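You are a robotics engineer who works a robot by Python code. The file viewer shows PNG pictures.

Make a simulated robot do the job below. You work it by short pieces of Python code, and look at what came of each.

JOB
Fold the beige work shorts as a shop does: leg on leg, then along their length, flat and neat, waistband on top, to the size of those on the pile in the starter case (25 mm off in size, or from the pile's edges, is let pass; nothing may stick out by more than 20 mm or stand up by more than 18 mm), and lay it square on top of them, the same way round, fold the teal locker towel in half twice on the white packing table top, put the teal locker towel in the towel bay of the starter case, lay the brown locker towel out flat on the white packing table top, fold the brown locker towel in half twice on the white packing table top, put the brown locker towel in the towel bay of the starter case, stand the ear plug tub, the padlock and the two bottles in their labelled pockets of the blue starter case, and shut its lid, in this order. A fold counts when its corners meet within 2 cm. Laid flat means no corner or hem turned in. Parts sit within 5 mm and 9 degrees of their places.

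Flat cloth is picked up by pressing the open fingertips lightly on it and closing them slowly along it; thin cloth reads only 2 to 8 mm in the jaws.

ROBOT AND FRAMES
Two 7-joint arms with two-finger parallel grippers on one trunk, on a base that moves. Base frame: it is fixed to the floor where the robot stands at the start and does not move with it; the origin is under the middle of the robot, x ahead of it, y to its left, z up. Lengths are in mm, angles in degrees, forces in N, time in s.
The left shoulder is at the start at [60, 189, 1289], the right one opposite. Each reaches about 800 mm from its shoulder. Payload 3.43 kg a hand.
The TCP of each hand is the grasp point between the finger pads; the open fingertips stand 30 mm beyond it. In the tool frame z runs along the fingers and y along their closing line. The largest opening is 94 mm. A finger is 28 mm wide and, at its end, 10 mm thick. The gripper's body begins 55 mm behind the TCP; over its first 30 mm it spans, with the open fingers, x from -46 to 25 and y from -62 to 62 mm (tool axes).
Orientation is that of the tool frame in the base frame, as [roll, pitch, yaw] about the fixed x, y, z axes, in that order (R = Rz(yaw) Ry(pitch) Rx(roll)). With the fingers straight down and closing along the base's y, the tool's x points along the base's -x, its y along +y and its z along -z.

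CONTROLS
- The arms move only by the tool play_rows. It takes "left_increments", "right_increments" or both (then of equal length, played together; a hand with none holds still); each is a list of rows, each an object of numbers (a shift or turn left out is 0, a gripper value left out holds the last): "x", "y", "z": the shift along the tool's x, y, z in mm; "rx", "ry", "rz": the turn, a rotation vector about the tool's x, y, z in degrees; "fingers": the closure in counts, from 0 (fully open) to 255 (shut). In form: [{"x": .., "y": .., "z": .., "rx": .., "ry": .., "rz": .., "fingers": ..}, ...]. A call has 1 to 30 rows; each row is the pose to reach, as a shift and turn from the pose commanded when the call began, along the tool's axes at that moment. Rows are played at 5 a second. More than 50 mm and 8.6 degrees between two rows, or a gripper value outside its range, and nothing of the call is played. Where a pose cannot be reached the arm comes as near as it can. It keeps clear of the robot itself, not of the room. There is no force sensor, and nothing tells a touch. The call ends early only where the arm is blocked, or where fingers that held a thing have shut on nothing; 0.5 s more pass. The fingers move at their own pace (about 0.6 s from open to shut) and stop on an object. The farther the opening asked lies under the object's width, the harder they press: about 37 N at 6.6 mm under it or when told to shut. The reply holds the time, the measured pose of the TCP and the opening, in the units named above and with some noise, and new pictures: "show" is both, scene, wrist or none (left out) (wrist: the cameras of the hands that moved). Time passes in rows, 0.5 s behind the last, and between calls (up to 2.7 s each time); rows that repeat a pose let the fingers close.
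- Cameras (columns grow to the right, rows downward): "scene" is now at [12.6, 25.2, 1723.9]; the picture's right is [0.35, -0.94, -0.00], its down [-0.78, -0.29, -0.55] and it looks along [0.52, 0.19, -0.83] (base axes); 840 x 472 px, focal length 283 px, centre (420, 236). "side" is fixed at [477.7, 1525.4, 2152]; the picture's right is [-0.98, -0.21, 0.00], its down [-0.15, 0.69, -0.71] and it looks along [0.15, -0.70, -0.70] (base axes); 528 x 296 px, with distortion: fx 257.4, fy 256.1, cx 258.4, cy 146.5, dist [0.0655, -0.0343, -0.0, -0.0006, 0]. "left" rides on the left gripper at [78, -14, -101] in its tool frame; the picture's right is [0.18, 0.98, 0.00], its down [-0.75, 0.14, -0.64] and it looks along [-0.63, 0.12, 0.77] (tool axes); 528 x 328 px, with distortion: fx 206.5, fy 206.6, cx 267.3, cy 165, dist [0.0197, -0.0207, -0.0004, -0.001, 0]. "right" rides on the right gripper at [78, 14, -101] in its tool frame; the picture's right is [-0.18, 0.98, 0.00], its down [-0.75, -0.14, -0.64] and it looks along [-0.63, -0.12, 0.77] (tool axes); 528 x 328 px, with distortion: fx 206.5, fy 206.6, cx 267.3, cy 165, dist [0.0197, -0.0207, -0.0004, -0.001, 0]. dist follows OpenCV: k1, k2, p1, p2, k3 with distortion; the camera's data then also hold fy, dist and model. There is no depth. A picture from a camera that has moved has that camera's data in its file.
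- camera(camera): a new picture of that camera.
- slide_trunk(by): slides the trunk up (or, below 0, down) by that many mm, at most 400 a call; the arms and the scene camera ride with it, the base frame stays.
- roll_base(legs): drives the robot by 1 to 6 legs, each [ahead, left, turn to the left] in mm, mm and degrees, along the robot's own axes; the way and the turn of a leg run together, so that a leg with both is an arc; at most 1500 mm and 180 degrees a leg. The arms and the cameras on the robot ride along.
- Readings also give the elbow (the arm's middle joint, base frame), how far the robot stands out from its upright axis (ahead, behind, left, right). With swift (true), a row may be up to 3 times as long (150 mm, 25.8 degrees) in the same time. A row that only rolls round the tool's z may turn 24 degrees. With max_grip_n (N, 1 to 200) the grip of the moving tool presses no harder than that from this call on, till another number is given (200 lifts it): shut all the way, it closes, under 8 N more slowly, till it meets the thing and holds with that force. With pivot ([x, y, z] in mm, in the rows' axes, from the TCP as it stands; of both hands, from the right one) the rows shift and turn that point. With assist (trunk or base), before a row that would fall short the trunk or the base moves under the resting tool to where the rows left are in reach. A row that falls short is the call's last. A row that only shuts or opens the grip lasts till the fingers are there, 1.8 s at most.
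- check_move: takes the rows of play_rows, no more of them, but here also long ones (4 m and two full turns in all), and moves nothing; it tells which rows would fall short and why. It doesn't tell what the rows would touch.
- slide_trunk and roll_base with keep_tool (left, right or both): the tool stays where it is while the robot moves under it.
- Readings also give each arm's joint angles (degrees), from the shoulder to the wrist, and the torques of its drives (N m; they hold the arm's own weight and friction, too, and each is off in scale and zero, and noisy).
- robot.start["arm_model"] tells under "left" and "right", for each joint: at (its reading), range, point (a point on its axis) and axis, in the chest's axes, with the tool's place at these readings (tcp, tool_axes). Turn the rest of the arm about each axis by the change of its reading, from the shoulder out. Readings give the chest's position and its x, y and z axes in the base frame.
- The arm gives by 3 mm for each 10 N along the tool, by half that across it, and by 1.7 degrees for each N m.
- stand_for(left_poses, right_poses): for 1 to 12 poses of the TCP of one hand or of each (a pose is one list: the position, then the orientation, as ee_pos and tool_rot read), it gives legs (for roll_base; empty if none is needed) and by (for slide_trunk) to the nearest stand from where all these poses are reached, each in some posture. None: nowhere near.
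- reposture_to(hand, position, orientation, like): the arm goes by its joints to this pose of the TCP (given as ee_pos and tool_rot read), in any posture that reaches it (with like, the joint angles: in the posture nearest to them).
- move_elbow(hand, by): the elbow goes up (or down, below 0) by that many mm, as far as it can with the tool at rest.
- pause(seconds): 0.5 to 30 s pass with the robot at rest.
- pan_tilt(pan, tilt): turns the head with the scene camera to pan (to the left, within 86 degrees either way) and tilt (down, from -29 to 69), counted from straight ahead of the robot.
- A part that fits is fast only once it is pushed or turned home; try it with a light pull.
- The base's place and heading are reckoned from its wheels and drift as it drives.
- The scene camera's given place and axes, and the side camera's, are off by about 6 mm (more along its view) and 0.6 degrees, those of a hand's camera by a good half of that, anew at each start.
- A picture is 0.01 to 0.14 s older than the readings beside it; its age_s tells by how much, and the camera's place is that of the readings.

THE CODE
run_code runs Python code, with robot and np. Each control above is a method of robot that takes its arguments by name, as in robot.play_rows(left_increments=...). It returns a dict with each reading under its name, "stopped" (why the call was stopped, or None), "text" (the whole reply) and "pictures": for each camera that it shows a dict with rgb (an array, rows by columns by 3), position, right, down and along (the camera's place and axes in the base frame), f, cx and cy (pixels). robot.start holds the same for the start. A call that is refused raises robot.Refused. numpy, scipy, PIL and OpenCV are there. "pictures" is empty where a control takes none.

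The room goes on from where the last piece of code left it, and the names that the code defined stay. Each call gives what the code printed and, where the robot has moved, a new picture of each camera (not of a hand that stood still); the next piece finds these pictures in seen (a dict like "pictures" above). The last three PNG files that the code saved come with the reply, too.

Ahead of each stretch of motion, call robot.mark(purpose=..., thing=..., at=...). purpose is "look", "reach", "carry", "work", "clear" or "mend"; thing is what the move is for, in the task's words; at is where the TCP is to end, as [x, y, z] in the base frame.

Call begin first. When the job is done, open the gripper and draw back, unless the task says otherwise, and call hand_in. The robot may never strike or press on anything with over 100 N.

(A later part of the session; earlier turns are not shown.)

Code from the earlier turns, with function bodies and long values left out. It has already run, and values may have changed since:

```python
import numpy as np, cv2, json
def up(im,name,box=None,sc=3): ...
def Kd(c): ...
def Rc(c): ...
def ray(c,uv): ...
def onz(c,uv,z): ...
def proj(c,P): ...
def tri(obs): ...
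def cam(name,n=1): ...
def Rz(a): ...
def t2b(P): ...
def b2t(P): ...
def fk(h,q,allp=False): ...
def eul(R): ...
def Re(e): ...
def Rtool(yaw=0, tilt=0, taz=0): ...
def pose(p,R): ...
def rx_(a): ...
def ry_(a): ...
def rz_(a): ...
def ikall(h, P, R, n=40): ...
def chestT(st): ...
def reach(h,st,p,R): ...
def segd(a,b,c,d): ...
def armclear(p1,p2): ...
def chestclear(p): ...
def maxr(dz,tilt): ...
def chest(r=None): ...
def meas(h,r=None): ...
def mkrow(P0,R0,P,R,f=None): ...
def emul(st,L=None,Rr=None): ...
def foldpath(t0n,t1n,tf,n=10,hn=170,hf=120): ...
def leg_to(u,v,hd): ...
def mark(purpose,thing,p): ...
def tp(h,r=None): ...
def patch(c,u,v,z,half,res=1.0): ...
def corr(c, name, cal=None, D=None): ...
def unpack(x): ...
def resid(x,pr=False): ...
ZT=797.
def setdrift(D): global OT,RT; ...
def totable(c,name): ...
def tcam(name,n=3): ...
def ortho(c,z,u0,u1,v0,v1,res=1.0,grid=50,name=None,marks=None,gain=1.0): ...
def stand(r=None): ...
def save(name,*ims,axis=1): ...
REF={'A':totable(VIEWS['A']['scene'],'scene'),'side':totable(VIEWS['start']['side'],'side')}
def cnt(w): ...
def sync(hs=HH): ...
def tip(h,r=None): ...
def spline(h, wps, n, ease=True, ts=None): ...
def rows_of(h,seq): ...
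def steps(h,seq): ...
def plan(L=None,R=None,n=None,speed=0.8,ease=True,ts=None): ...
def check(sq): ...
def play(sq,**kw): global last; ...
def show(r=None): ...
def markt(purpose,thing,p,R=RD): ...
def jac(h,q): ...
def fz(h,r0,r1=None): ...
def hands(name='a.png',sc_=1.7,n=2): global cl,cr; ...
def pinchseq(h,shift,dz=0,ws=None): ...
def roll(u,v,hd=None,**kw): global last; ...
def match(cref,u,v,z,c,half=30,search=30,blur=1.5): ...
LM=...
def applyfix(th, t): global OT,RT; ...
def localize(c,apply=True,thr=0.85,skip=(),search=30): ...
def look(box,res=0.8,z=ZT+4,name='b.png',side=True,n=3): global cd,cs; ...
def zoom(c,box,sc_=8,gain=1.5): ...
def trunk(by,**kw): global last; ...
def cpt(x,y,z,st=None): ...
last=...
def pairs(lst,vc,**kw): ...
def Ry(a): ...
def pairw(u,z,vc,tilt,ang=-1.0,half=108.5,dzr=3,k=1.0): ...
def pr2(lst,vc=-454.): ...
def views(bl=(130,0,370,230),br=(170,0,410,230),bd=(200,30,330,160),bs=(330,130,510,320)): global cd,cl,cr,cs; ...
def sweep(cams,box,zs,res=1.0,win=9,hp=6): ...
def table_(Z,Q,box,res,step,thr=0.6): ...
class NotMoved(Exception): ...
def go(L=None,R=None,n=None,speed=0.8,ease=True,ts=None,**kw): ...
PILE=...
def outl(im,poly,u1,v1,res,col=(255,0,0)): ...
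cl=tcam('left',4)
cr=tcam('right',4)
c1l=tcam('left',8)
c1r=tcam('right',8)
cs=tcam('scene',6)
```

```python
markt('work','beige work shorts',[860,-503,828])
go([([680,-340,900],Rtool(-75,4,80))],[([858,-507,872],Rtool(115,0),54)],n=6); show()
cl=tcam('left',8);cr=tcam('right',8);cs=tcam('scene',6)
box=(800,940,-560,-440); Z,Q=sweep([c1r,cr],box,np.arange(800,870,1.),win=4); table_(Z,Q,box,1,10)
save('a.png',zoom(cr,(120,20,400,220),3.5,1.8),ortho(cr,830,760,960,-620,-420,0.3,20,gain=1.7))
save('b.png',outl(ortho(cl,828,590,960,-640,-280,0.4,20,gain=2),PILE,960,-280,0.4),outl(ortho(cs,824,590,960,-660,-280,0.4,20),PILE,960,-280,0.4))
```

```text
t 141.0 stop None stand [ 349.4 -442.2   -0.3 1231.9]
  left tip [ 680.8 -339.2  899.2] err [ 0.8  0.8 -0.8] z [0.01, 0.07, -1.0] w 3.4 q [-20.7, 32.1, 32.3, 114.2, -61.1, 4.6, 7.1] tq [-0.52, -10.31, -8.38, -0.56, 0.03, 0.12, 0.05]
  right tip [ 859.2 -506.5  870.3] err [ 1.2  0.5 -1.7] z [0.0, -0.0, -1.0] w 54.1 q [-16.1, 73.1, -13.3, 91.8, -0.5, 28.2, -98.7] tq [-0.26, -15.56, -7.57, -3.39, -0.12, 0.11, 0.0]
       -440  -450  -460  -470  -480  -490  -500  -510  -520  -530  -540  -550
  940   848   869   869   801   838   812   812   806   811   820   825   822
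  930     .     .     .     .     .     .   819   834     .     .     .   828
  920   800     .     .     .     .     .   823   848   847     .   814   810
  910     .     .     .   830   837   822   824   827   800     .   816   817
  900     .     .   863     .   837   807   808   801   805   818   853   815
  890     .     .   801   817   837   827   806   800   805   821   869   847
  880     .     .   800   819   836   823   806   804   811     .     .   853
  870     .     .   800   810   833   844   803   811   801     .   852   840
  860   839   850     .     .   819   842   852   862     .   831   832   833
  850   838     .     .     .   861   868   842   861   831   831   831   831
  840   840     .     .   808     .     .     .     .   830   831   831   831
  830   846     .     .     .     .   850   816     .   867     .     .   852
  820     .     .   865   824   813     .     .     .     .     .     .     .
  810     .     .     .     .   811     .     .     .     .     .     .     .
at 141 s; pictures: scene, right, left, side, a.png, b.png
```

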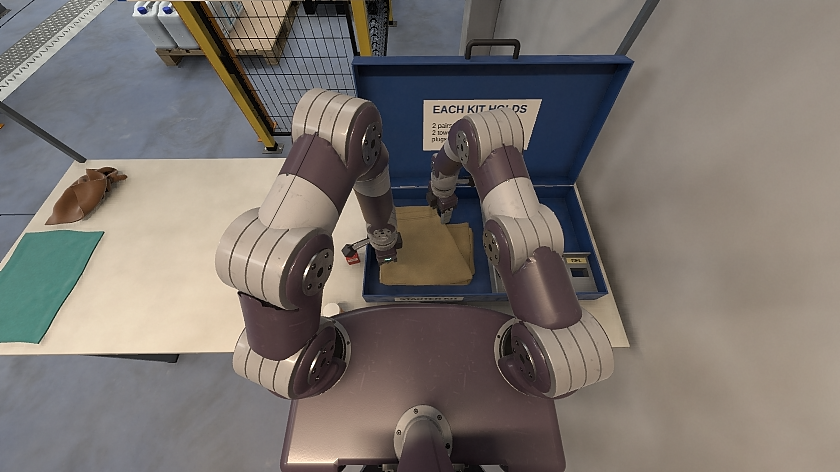

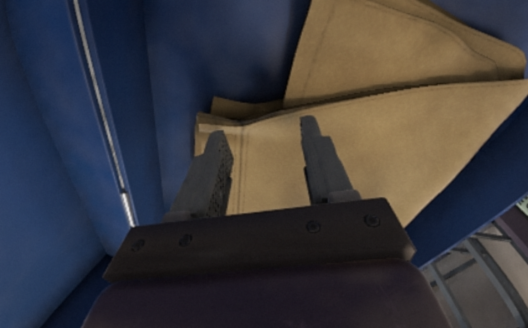

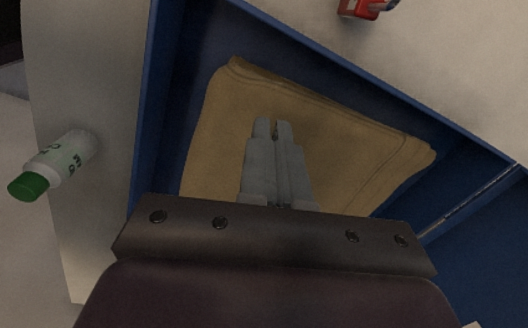

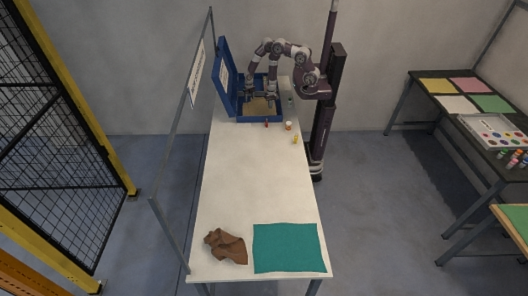

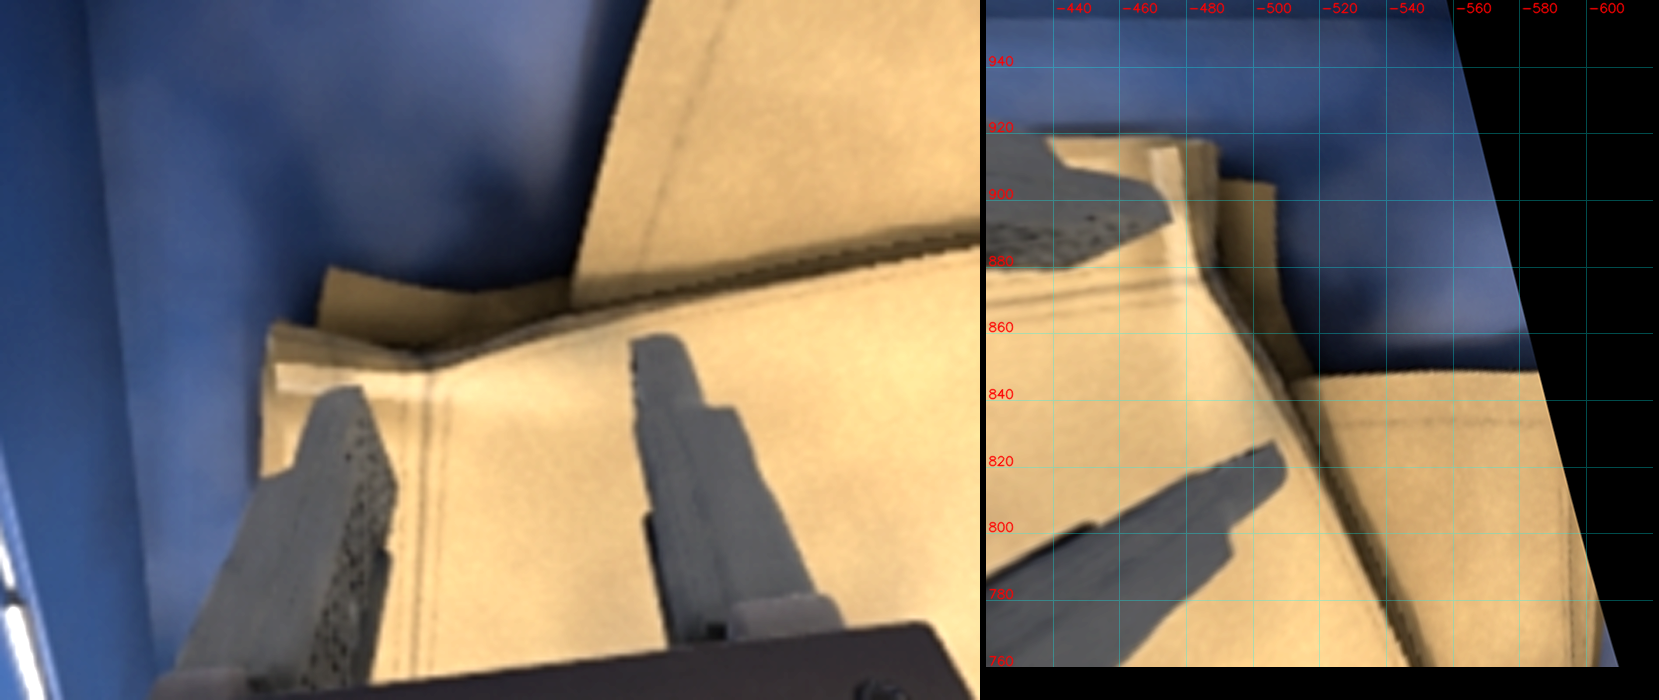

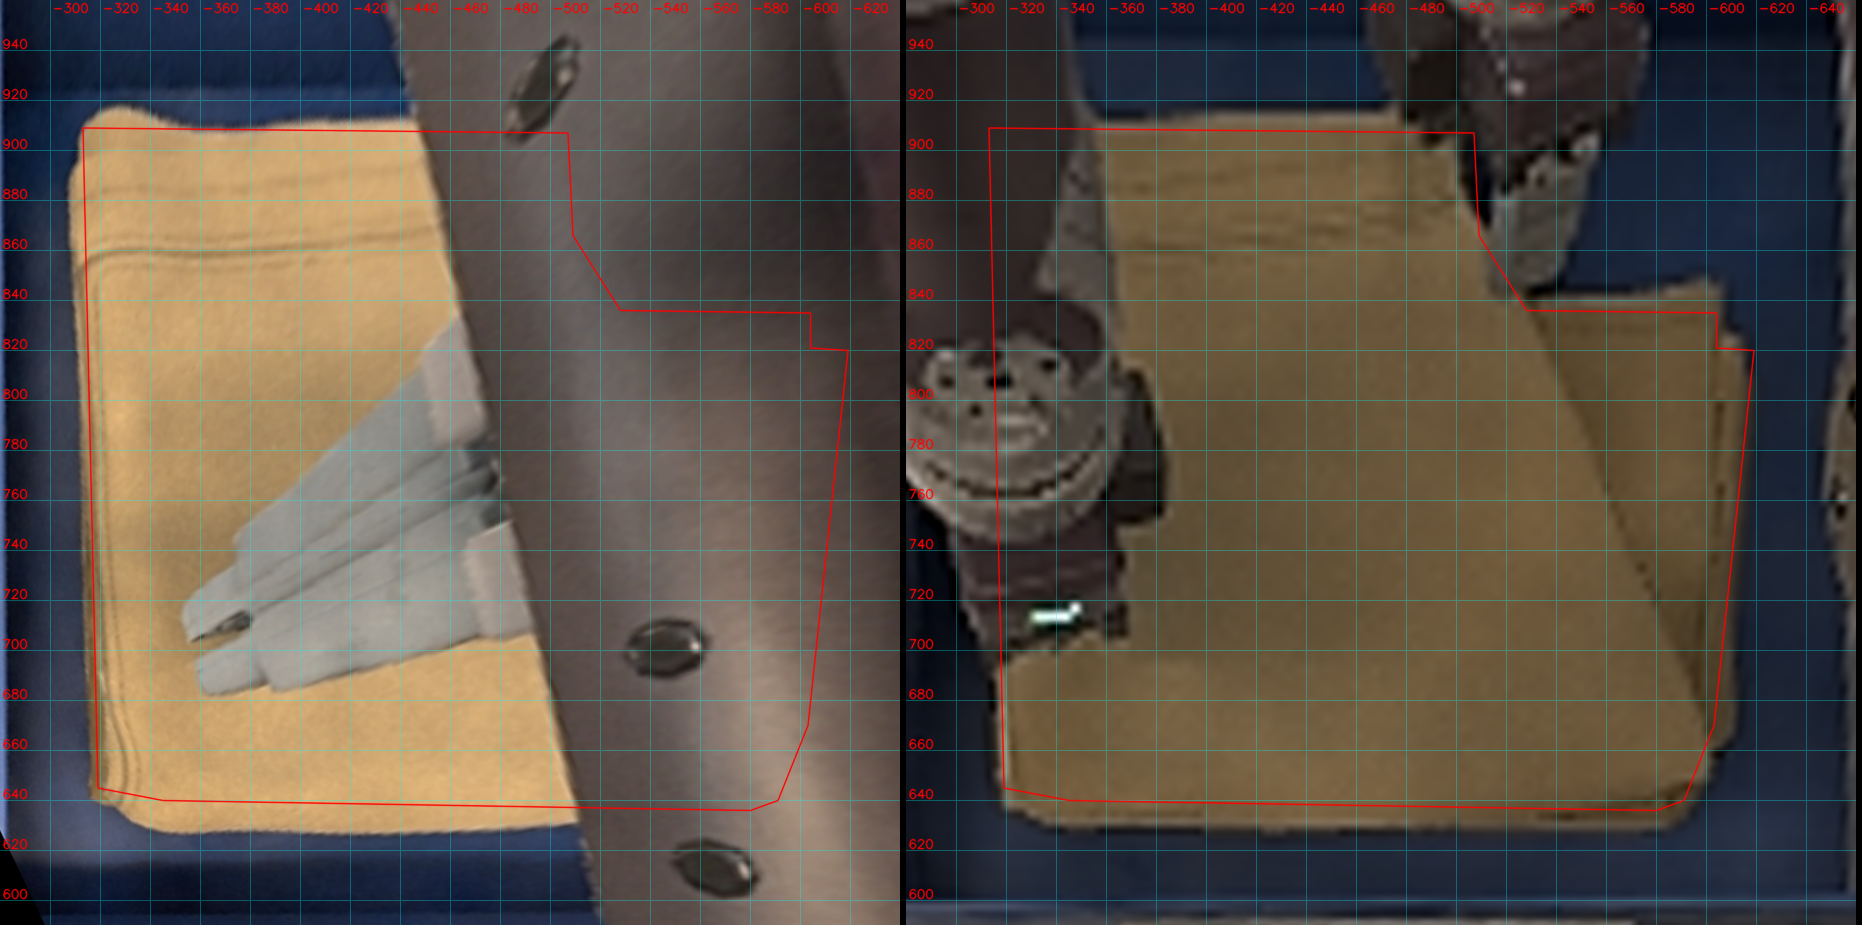

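```python
go(None,[([870,-488,845],Rtool(112,0)),([870,-495,823],)],n=5,ease=False,ts=[0.5,1]); show()
markt('clear','beige work shorts',[800,-600,960])
go([([690,-310,930],Rtool(-55,3,80),20),([720,-230,985],Rtool(-15,0),44)],[([868,-497,865],Rtool(110,0)),([760,-640,985],Rtool(40,0),44)],speed=0.9); show()
cs=tcam('scene',6);cd=tcam('side',8)
save('b.png',outl(ortho(cs,824,590,960,-660,-280,0.45,20),PILE,960,-280,0.45),outl(ortho(cd,826,590,960,-660,-280,0.45,20,gain=1.3),PILE,960,-280,0.45))
```

```text
t 142.4 stop None stand [ 349.4 -442.1   -0.3 1232.2]
  left tip [ 680.  -338.   898.8] err [-0.   2.  -1.2] z [0.01, 0.07, -1.0] w 3.4 q [-20.6, 32.6, 31.9, 114.1, -61.0, 4.6, 6.9] tq [-0.2, -10.19, -8.63, -0.01, 0.06, 0.04, 0.01]
  right tip [ 871.9 -490.8  828.5] err [1.9 4.2 5.5] z [0.0, 0.0, -1.0] w 54.1 q [-17.0, 81.6, -12.9, 81.4, 0.4, 29.6, -95.6] tq [1.8, -8.41, -3.25, -1.69, -0.76, -0.07, 0.01]
t 145.8 stop None stand [ 349.4 -442.2   -0.3 1231.9]
  left tip [ 720.7 -229.1  983.8] err [ 0.7  0.9 -1.2] z [-0.0, -0.0, -1.0] w 43.5 q [5.0, 39.6, -9.4, 136.1, 0.1, 13.6, -20.0] tq [-0.86, -10.82, -7.46, -1.17, -0.01, -0.01, 0.05]
  right tip [ 760.9 -639.2  983.8] err [ 0.9  0.8 -1.2] z [0.0, -0.0, -1.0] w 44.9 q [0.7, 41.3, -6.4, 125.0, -0.6, 19.8, -40.6] tq [-0.76, -12.31, -5.77, -2.9, -0.2, 0.13, 0.02]
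at 146 s; pictures: scene, right, left, side, b.png
```

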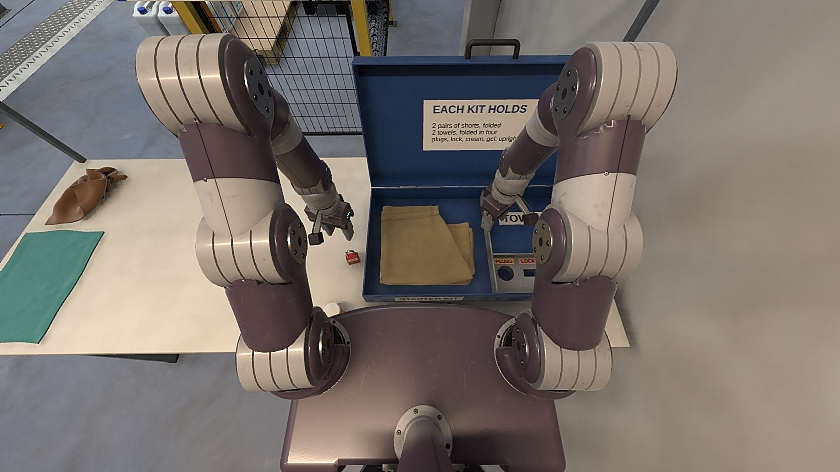

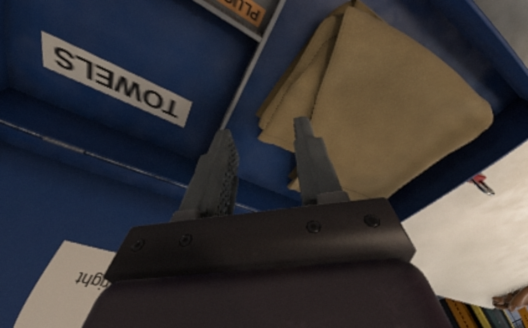

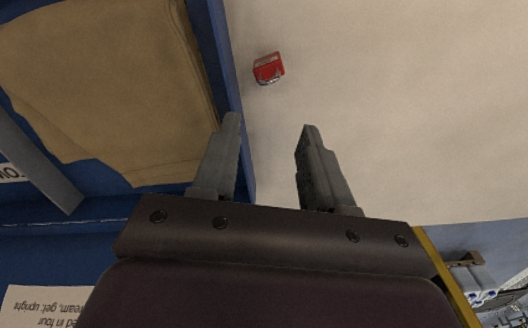

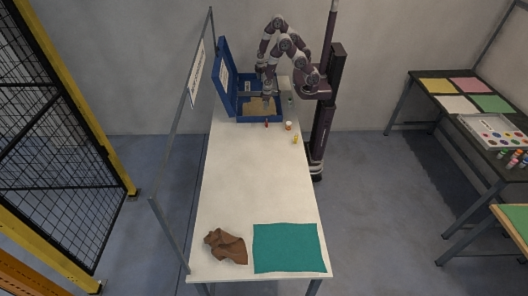

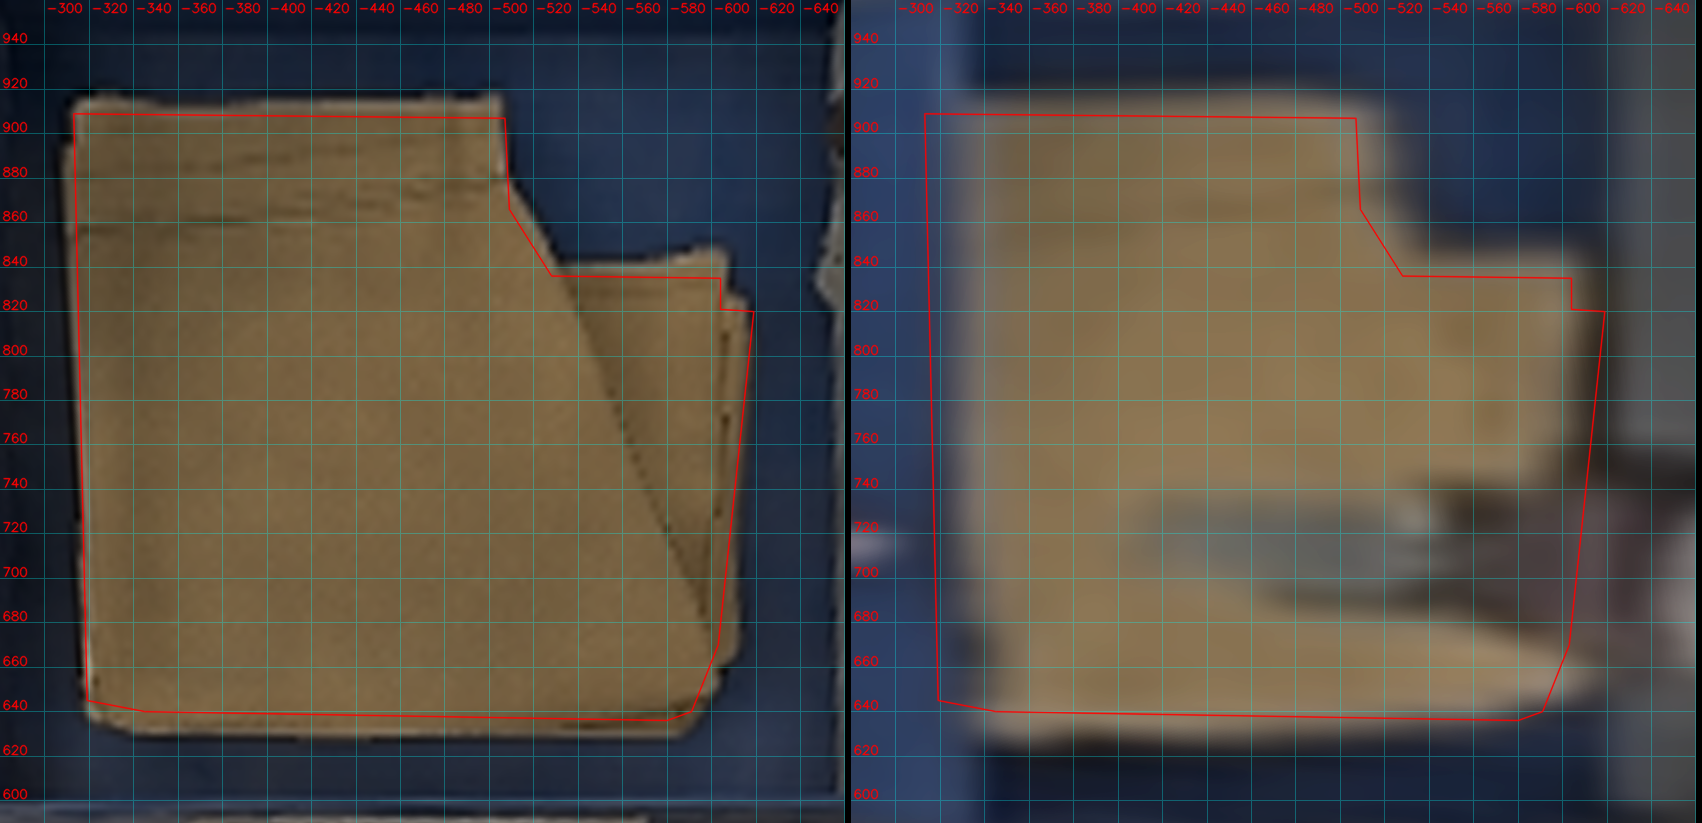

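```python
cl=tcam('left',8);cr=tcam('right',8)
print(cl['position'],cr['position'])
save('a.png',outl(ortho(cl,830,590,960,-660,-280,0.45,20,gain=1.8),PILE,960,-280,0.45),outl(ortho(cr,833,590,960,-660,-280,0.45,20,gain=1.8),PILE+[6,0],960,-280,0.45))
save('b.png',zoom(cl,(0,0,260,210),3.4,1.9),zoom(cr,(240,0,510,210),3.4,1.9))
```

```text
[ 642.  -224.1 1116.3] [ 690.7 -676.9 1114. ]
at 146 s; pictures: a.png, b.png
```

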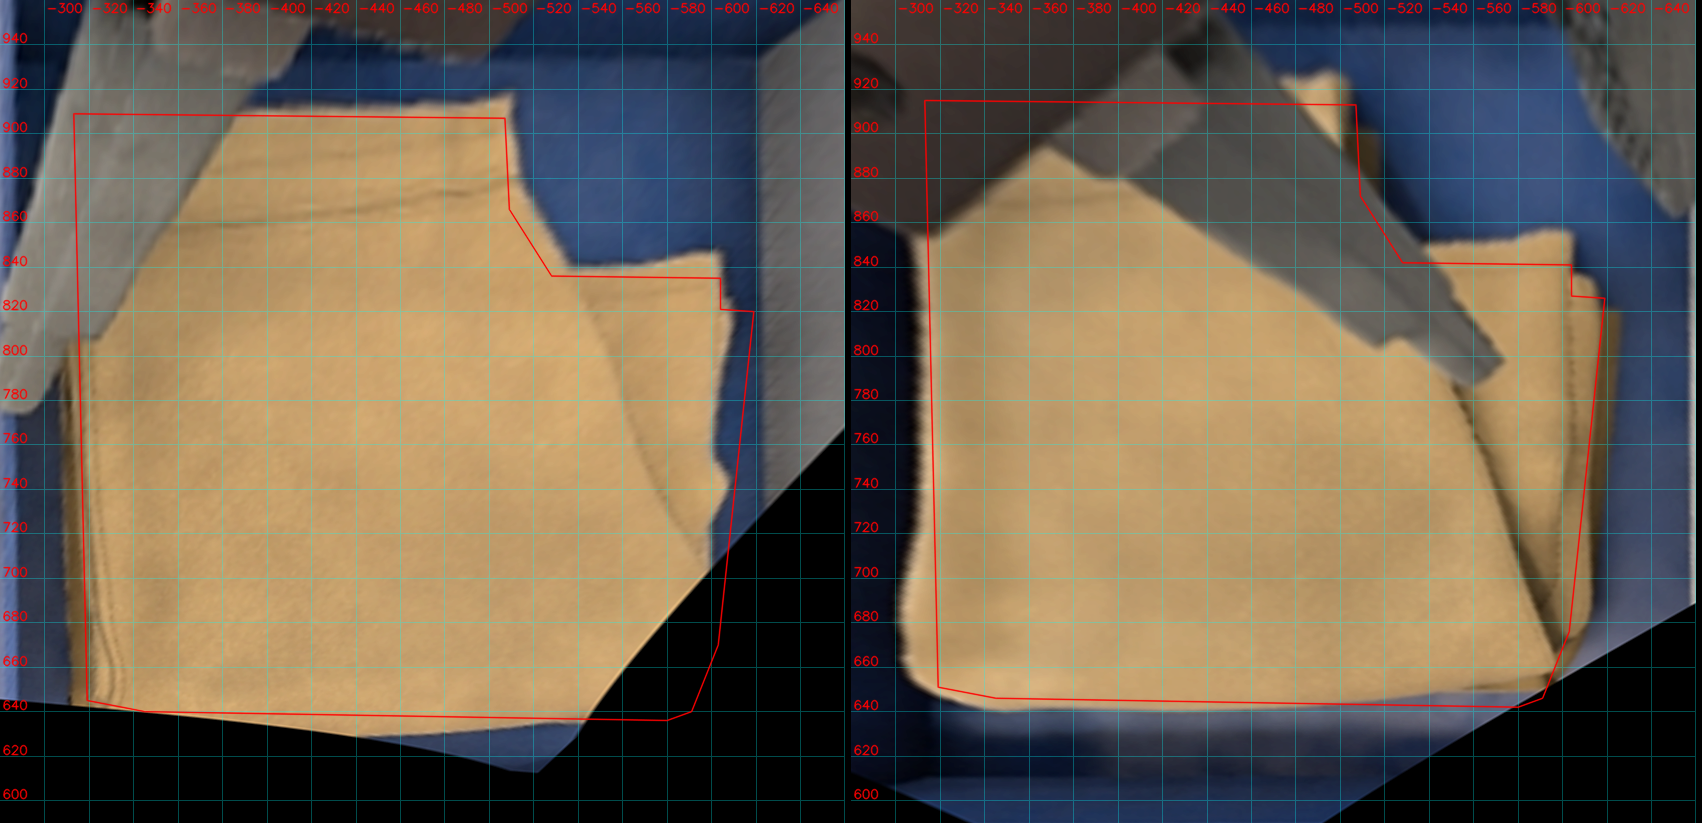

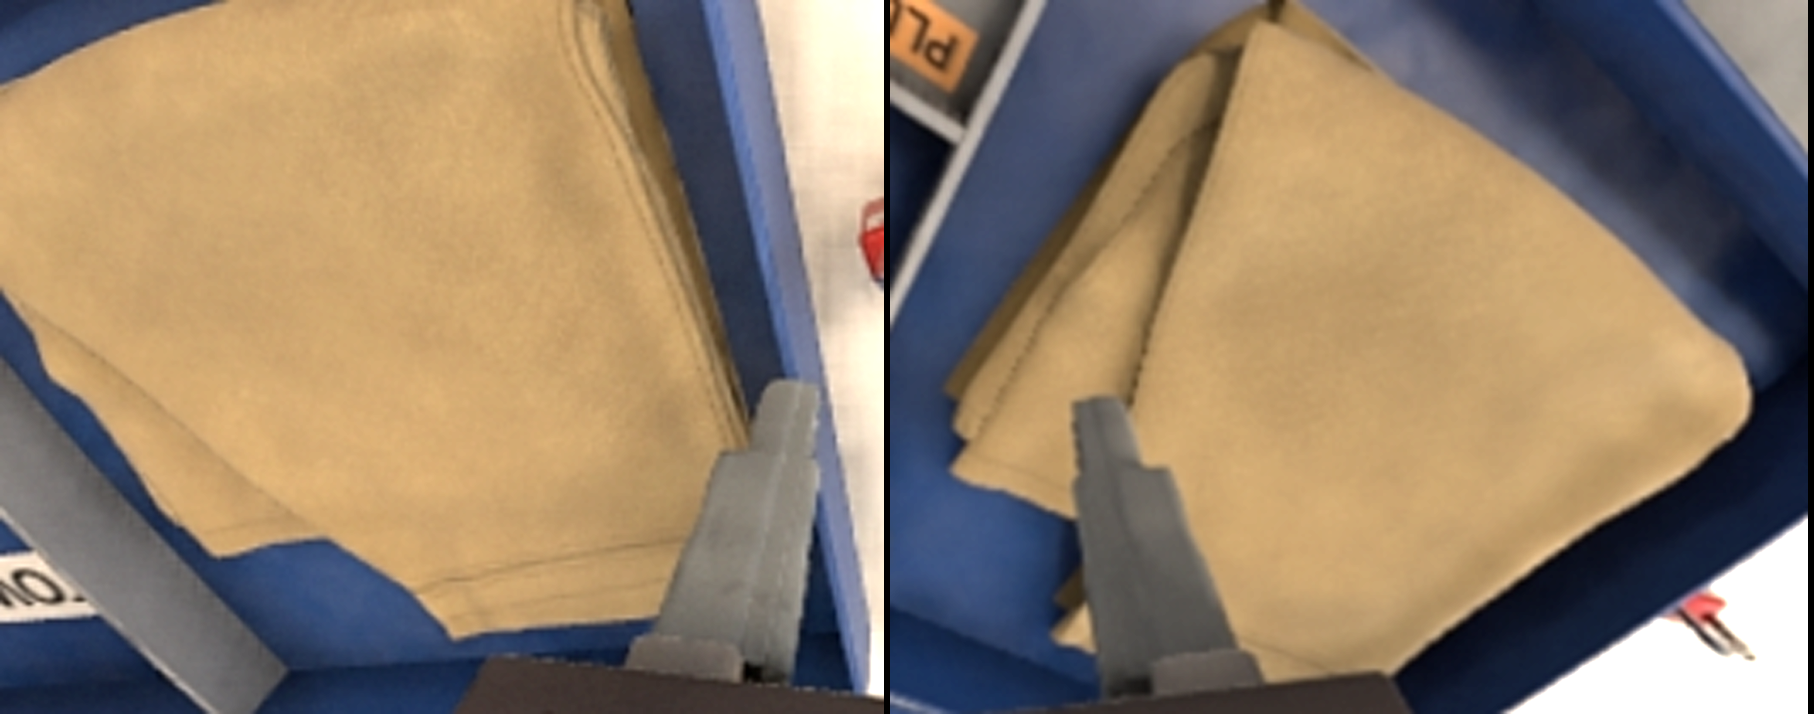

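```python
ims=[ortho(c,876,560,980,-330,-240,0.4,10,gain=g) for c,g in((cs,1.5),(cl,2),(cr,2))]
ims+=[ortho(c,840,600,780,-400,-280,0.2,10,gain=g) for c,g in((cl,1.6),(cr,1.6))]
save('a.png',*ims)
```

```text
at 146 s; pictures: a.png
```

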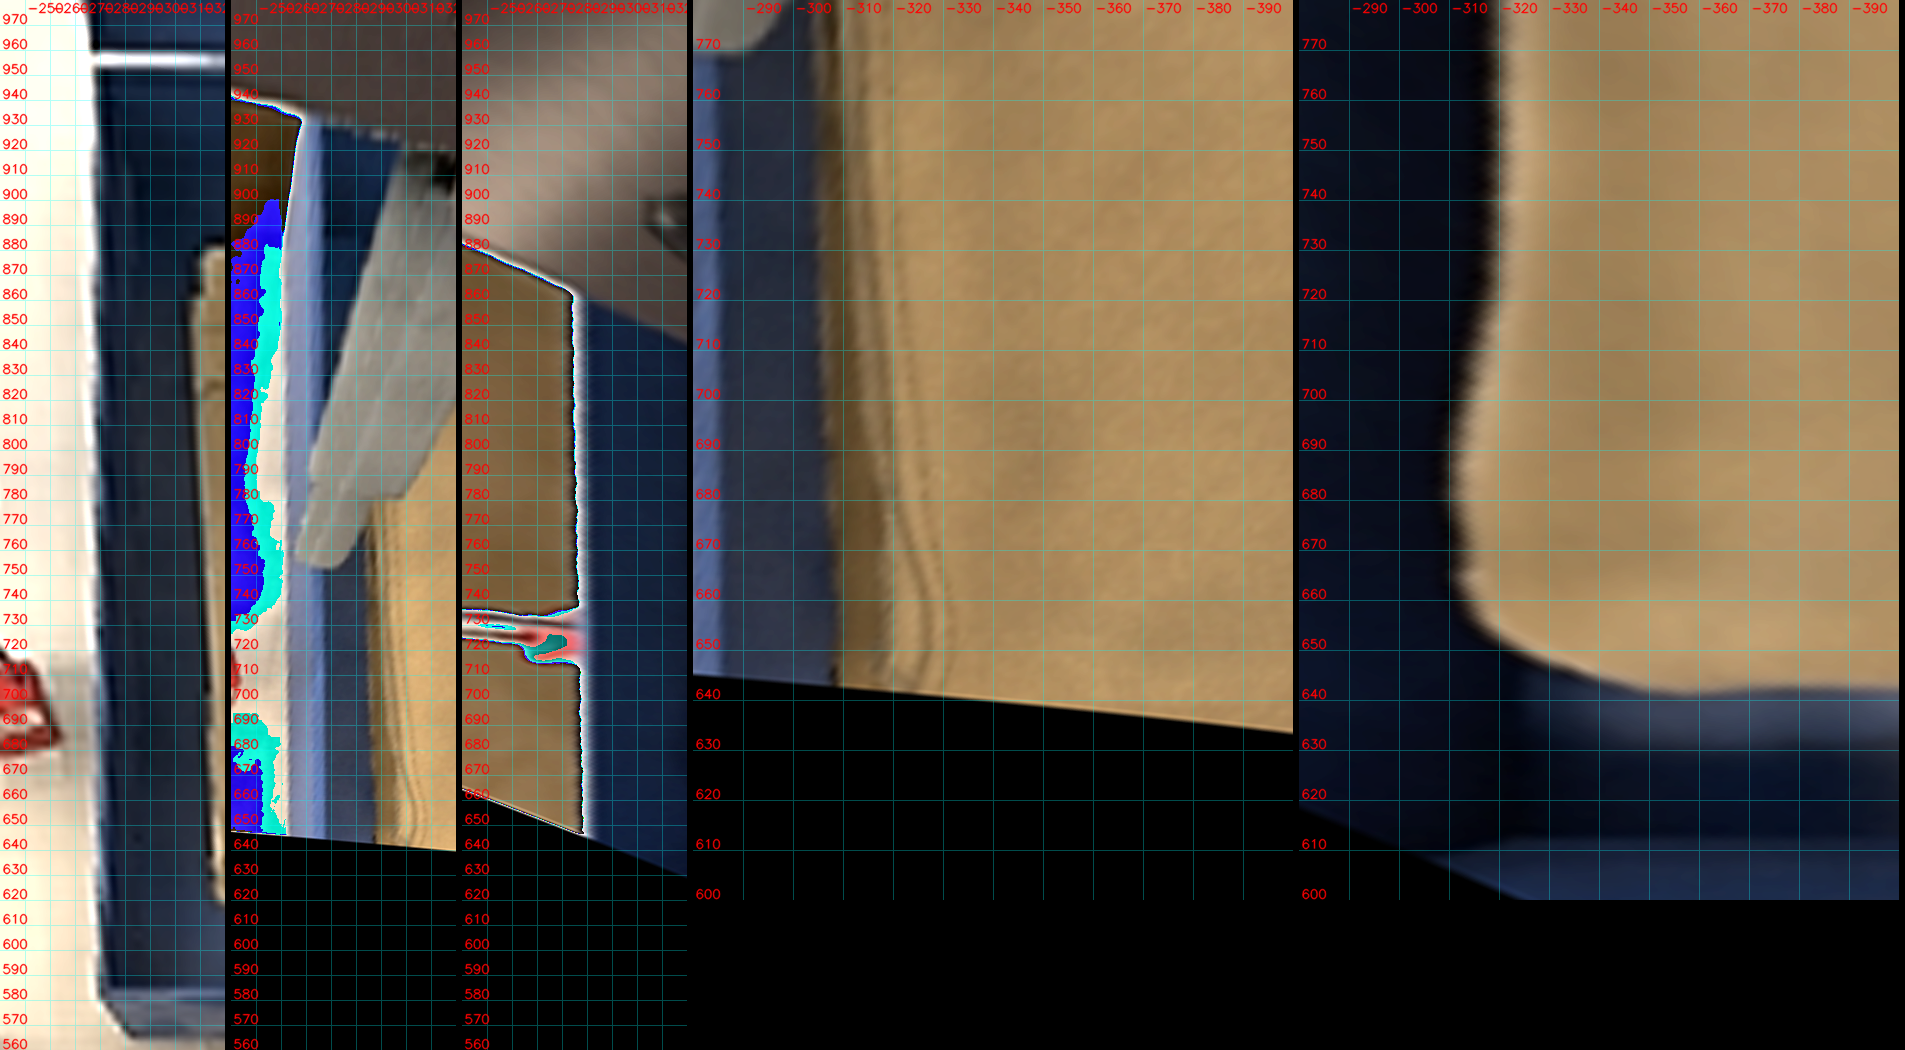

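```python
_o=ortho
def ortho(c,z,u0,u1,v0,v1,res=1.0,grid=50,name=None,marks=None,gain=1.0): return _o(c,z,u0,u1,v0,v1,res,grid,name,marks,float(gain))
c1r=cr
markt('mend','beige work shorts',[675,-326,825])
r0=last
go([([690,-310,920],Rtool(-68,2,80),24),([676,-329,860],Rtool(-91,3,80),18),([676,-328,836],),([675,-324,815],)],ts=[0.45,0.72,0.86,1],n=15,ease=False); show(); print(fz('left',r0))
cl=tcam('left',4); cr=tcam('right',4)
go([([675,-325,845],),([690,-280,915],Rtool(-70,2,80),30),([720,-215,985],Rtool(-35,0),44)],speed=0.9); show()
cr2=tcam('right',8)
save('a.png',zoom(cl,(170,50,400,200),3,1.8),*[ortho(c,840,600,860,-400,-280,0.3,10,gain=1.6) for c in (c1r,cr2)])
```

```text
t 149.3 stop None stand [ 349.4 -442.2   -0.3 1232.7]
  left tip [ 675.5 -326.6  825.5] err [ 0.5 -2.6 10.5] z [0.01, 0.03, -1.0] w 17.7 q [-16.4, 29.4, 62.9, 86.6, -60.1, 2.3, -14.1] tq [0.48, 0.28, 0.83, 1.09, 0.03, 0.48, 0.02]
  right tip [ 759.7 -640.4  983.4] err [-0.3 -0.4 -1.6] z [0.0, -0.0, -1.0] w 44.9 q [0.7, 41.7, -6.4, 124.7, -0.6, 19.7, -40.6] tq [-0.92, -11.87, -5.65, -2.76, -0.12, 0.15, 0.04]
(np.float64(41.04649539951144), [1.34, 11.1, 8.29, 2.26, 0.04, 0.49, -0.03])
t 151.9 stop None stand [ 349.4 -442.2   -0.3 1232.1]
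  left tip [ 720.4 -214.   984.8] err [ 0.4  1.  -0.2] z [0.0, -0.0, -1.0] w 44.2 q [7.8, 39.9, -10.1, 136.3, 0.3, 13.8, -42.5] tq [-0.4, -9.83, -7.84, -0.98, -0.06, 0.06, 0.06]
  right tip [ 761.  -638.9  983.9] err [ 1.   1.1 -1.1] z [0.0, -0.0, -1.0] w 44.9 q [0.7, 41.3, -6.4, 125.0, -0.6, 19.8, -40.6] tq [-0.76, -11.77, -5.61, -3.07, -0.17, 0.06, 0.05]
at 152 s; pictures: scene, left, side, a.png
```

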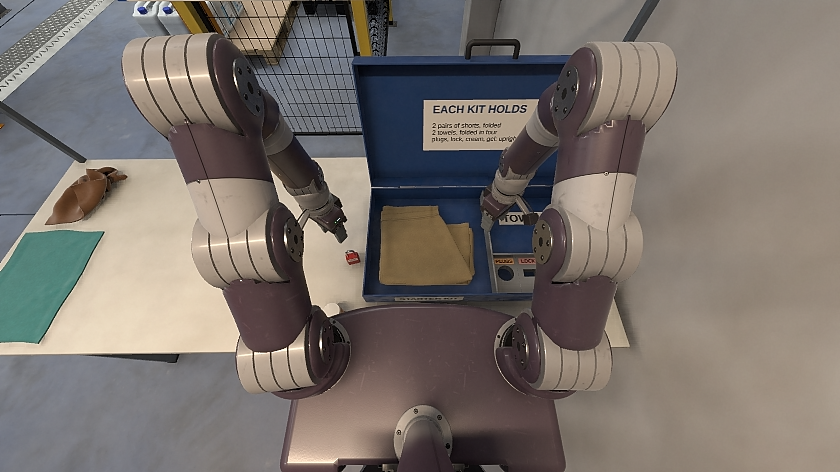

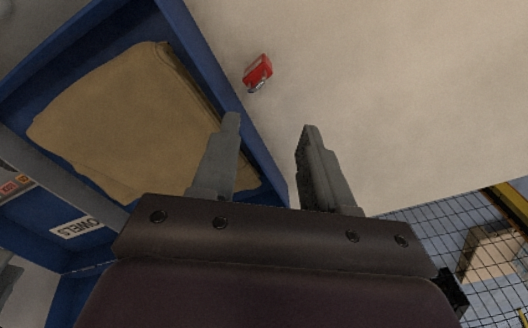

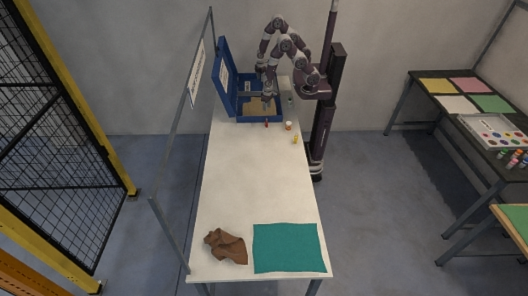

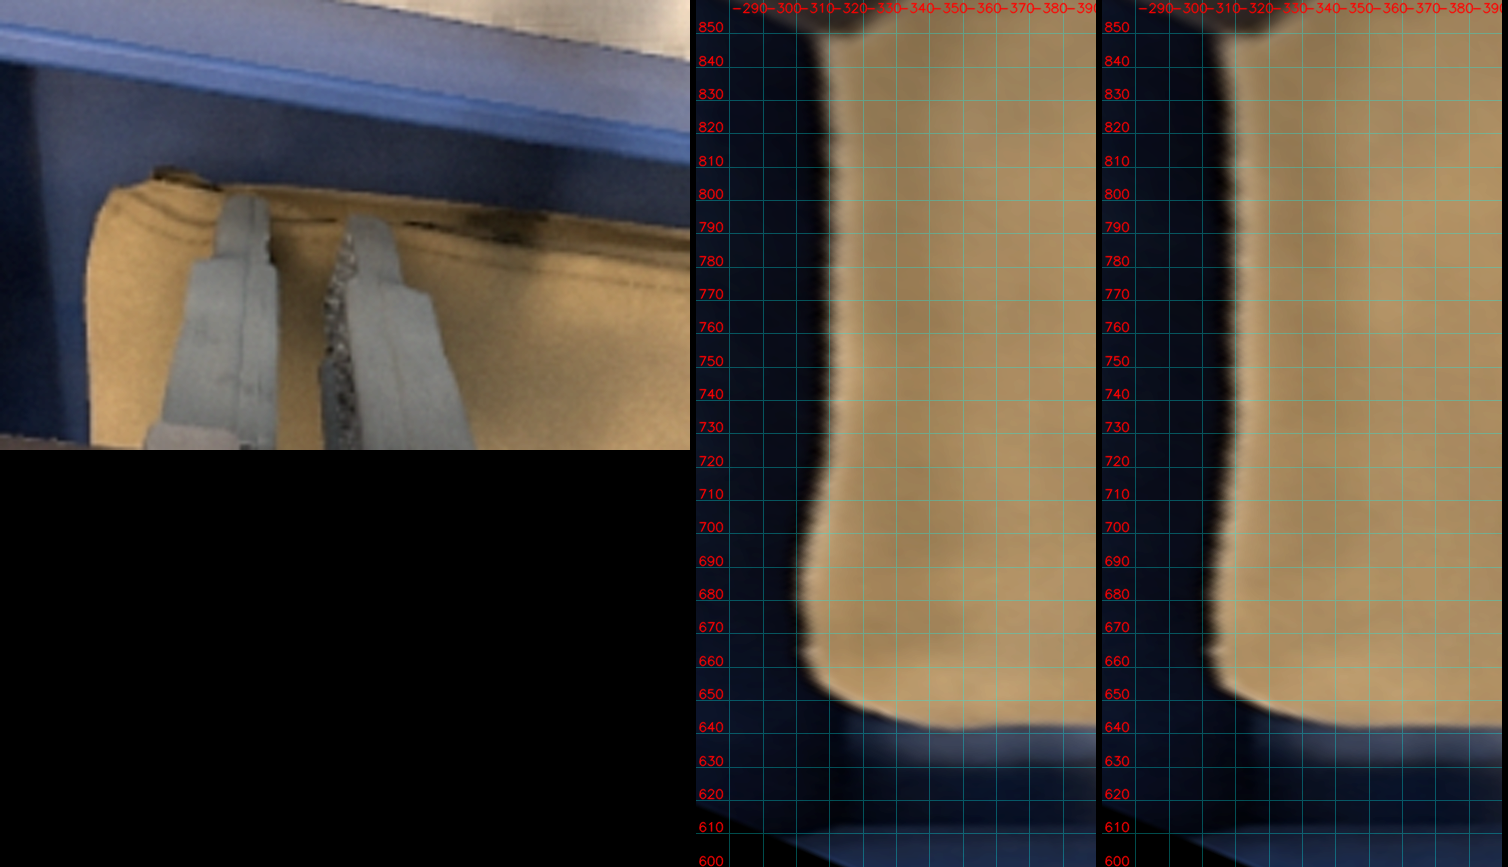

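```python
cl=tcam('left',10);cs=tcam('scene',10);cr=cr2
print(cl['position'],cs['position'],cr['position'])
save('a.png',*[ortho(c,835,610,800,-370,-290,0.2,10,gain=g) for c,g in ((cl,1.8),(cs,1.3),(cr,1.6))],ortho(cl,835,600,740,-640,-520,0.2,10,gain=1.8))
save('b.png',*[ortho(c,835,600,740,-640,-520,0.2,10,gain=g) for c,g in ((cl,1.8),(cs,1.3),(cr,1.6))])
```

```text
[ 648.  -182.9 1116.9] [ 364.7 -439.8 1652.2] [ 690.9 -676.7 1114. ]
at 152 s; pictures: a.png, b.png
```

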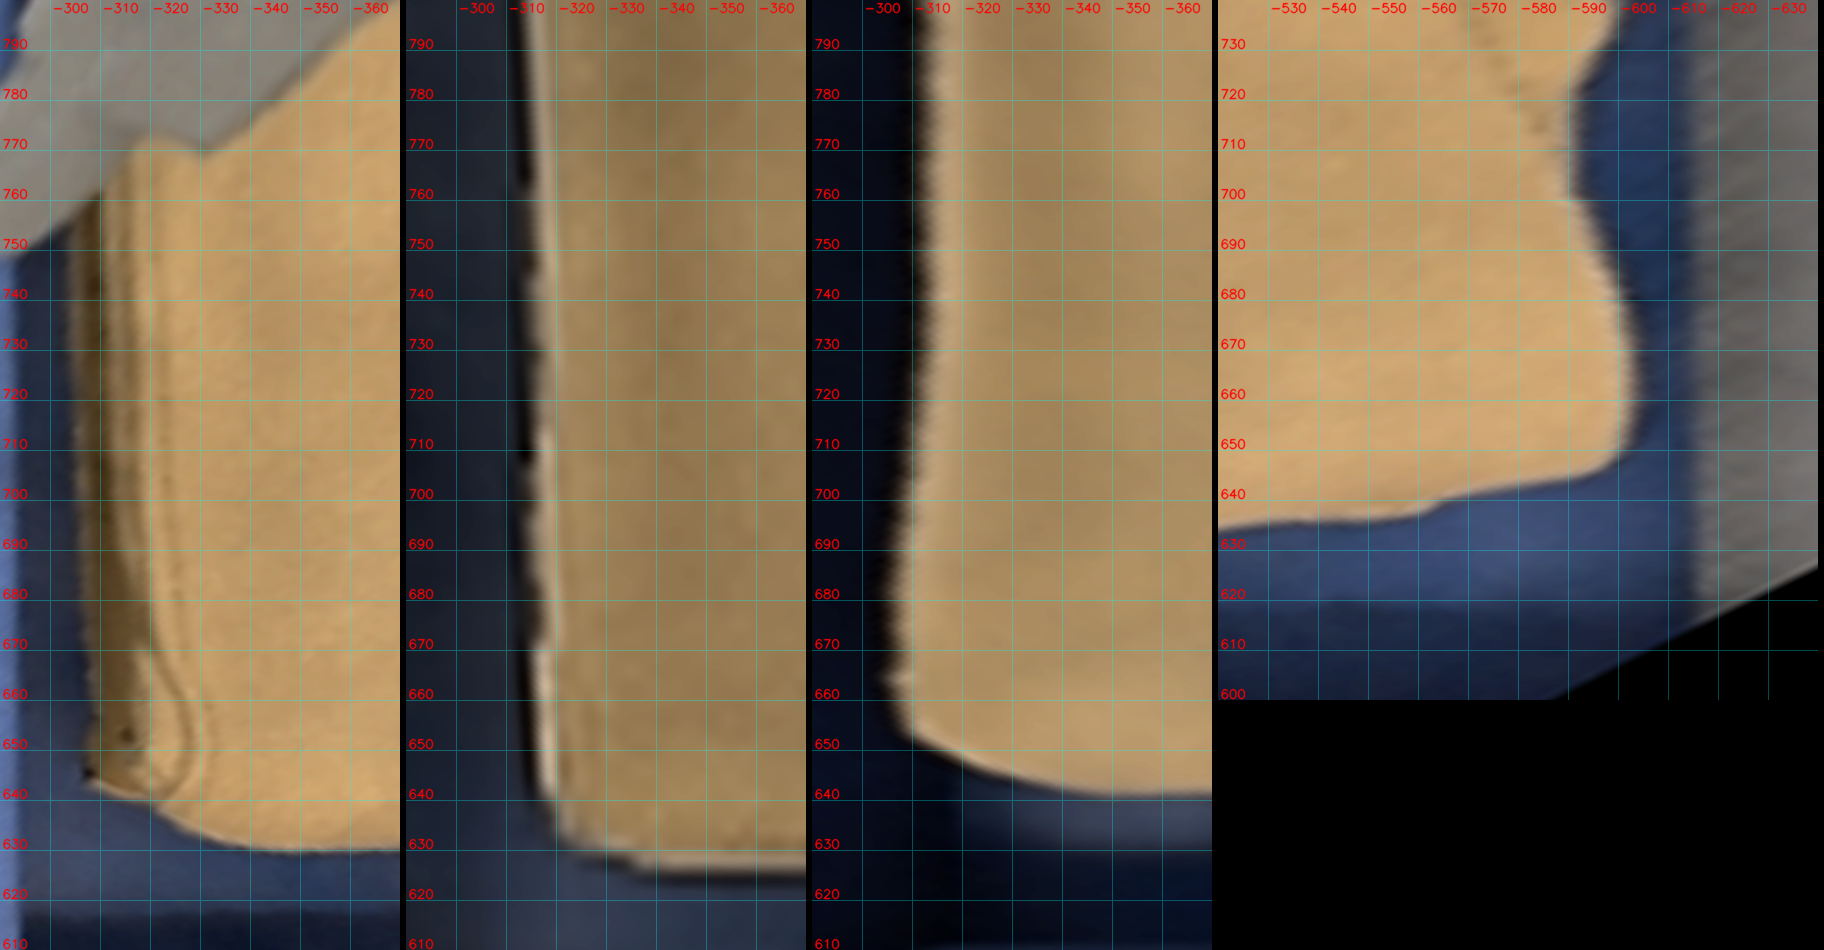

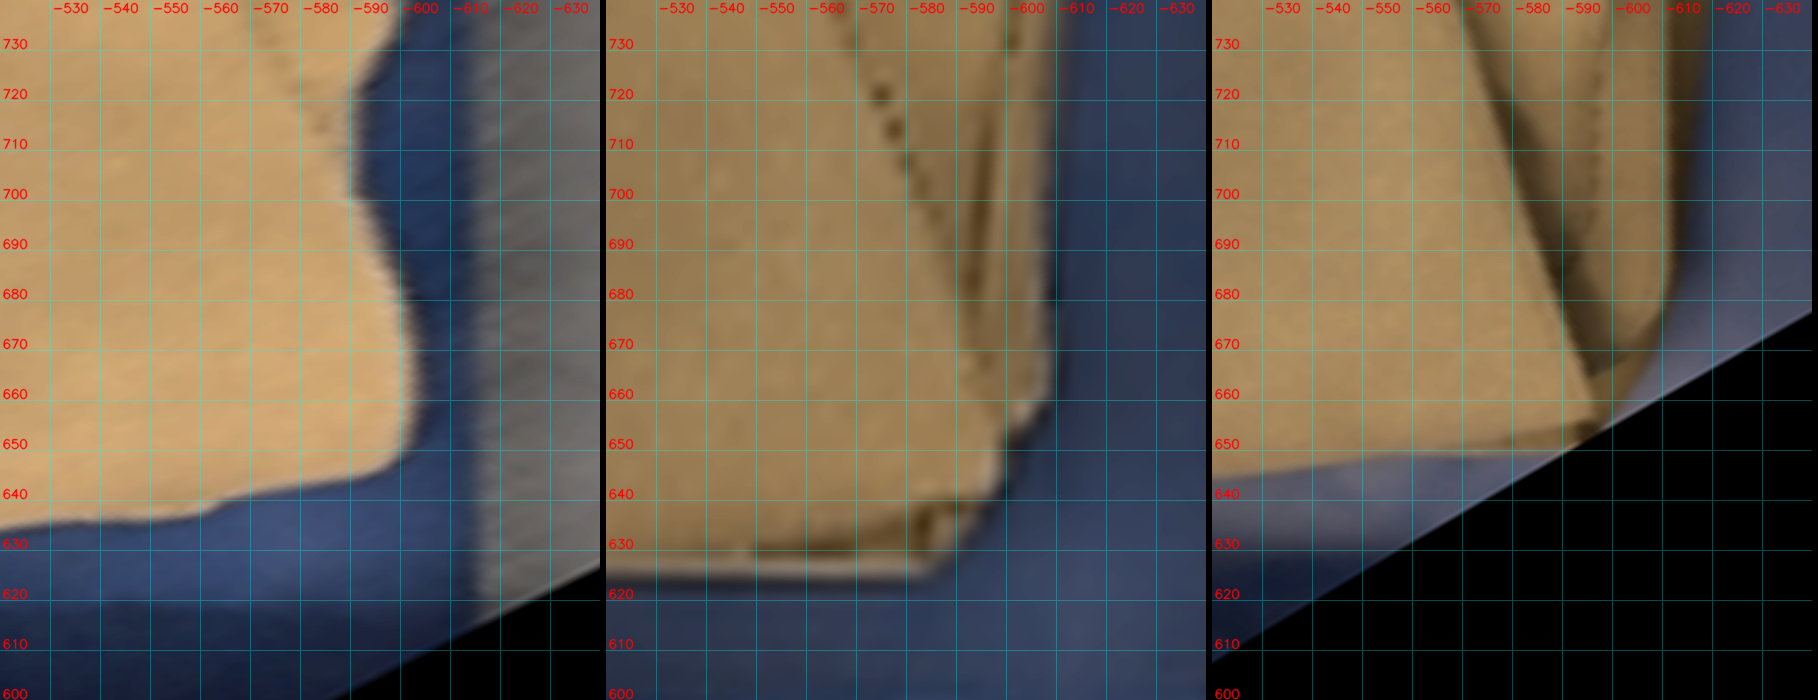

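```python
for k in ('pileFR','pileNR','pileNL','pileFL'): LM.pop(k,None)
REF['D2']=cs
LM.update({'shFR':('D2',914,-503,826),'shNL':('D2',636,-322,828),'hingeL':('D2',955,-280,872),'plugs':('D2',700,-690,835)})
LM.pop('plugs')
print('left leg foot',tri([(REF['side'],(308,296)),(REF['start'],(262,290))]), onz(REF['side'],(314.5,282),740),onz(REF['start'],(232,262),740))
markt('reach','teal locker towel',[497,772,ZT])
roll(330,500,45); show()
cs=localize(tcam('scene',4)); show()
cl=tcam('left',4);cr=tcam('right',4)
save('a.png',ortho(cs,ZT+2,420,1180,560,960,0.8,20),ortho(cl,ZT+2,420,1180,560,960,0.8,20,gain=1.3),ortho(cr,ZT+2,420,1180,560,960,0.8,20,gain=1.3))
```

```text
left leg foot (array([488.6, 891.2, 349.7]), [array([1.6, 0.9]), array([ 1.7, -1.5])]) [524.1 930.5 740. ] [445.7 811.9 740. ]
t 156.8 stop None stand [ 335.2  501.4   44.5 1231.8]
  left tip [436.8 926.4 983.8] err [0. 0. 0.] z [0.0, -0.0, -1.0] w 44.2 q [7.8, 39.8, -10.1, 136.4, 0.2, 13.7, -42.5] tq [-1.06, -10.44, -7.49, -1.48, -0.03, 0.08, 0.1]
  right tip [765.8 654.4 983.7] err [0. 0. 0.] z [0.01, -0.0, -1.0] w 44.9 q [0.8, 41.3, -6.4, 125.1, -0.7, 19.7, -40.5] tq [-0.1, -11.56, -5.24, -3.3, -0.08, 0.12, -0.05]
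fix deg 1.16 [-1.1 -9.5] [('tabFL 0.95', [0.4, 0.1]), ('tealFR 0.98', [-0.2, 0.2]), ('tealFL 0.95', [-0.2, -0.3])]
t 156.8 stop None stand [ 334.1  491.9   45.7 1231.8]
  left tip [427.  918.8 983.8] err [0. 0. 0.] z [0.0, -0.0, -1.0] w 44.2 q [7.8, 39.8, -10.1, 136.4, 0.2, 13.7, -42.5] tq [-1.06, -10.44, -7.49, -1.48, -0.03, 0.08, 0.1]
  right tip [761.5 653.5 983.7] err [0. 0. 0.] z [0.01, -0.0, -1.0] w 44.9 q [0.8, 41.3, -6.4, 125.1, -0.7, 19.7, -40.5] tq [-0.1, -11.56, -5.24, -3.3, -0.08, 0.12, -0.05]
at 157 s; pictures: scene, right, left, side, a.png
```

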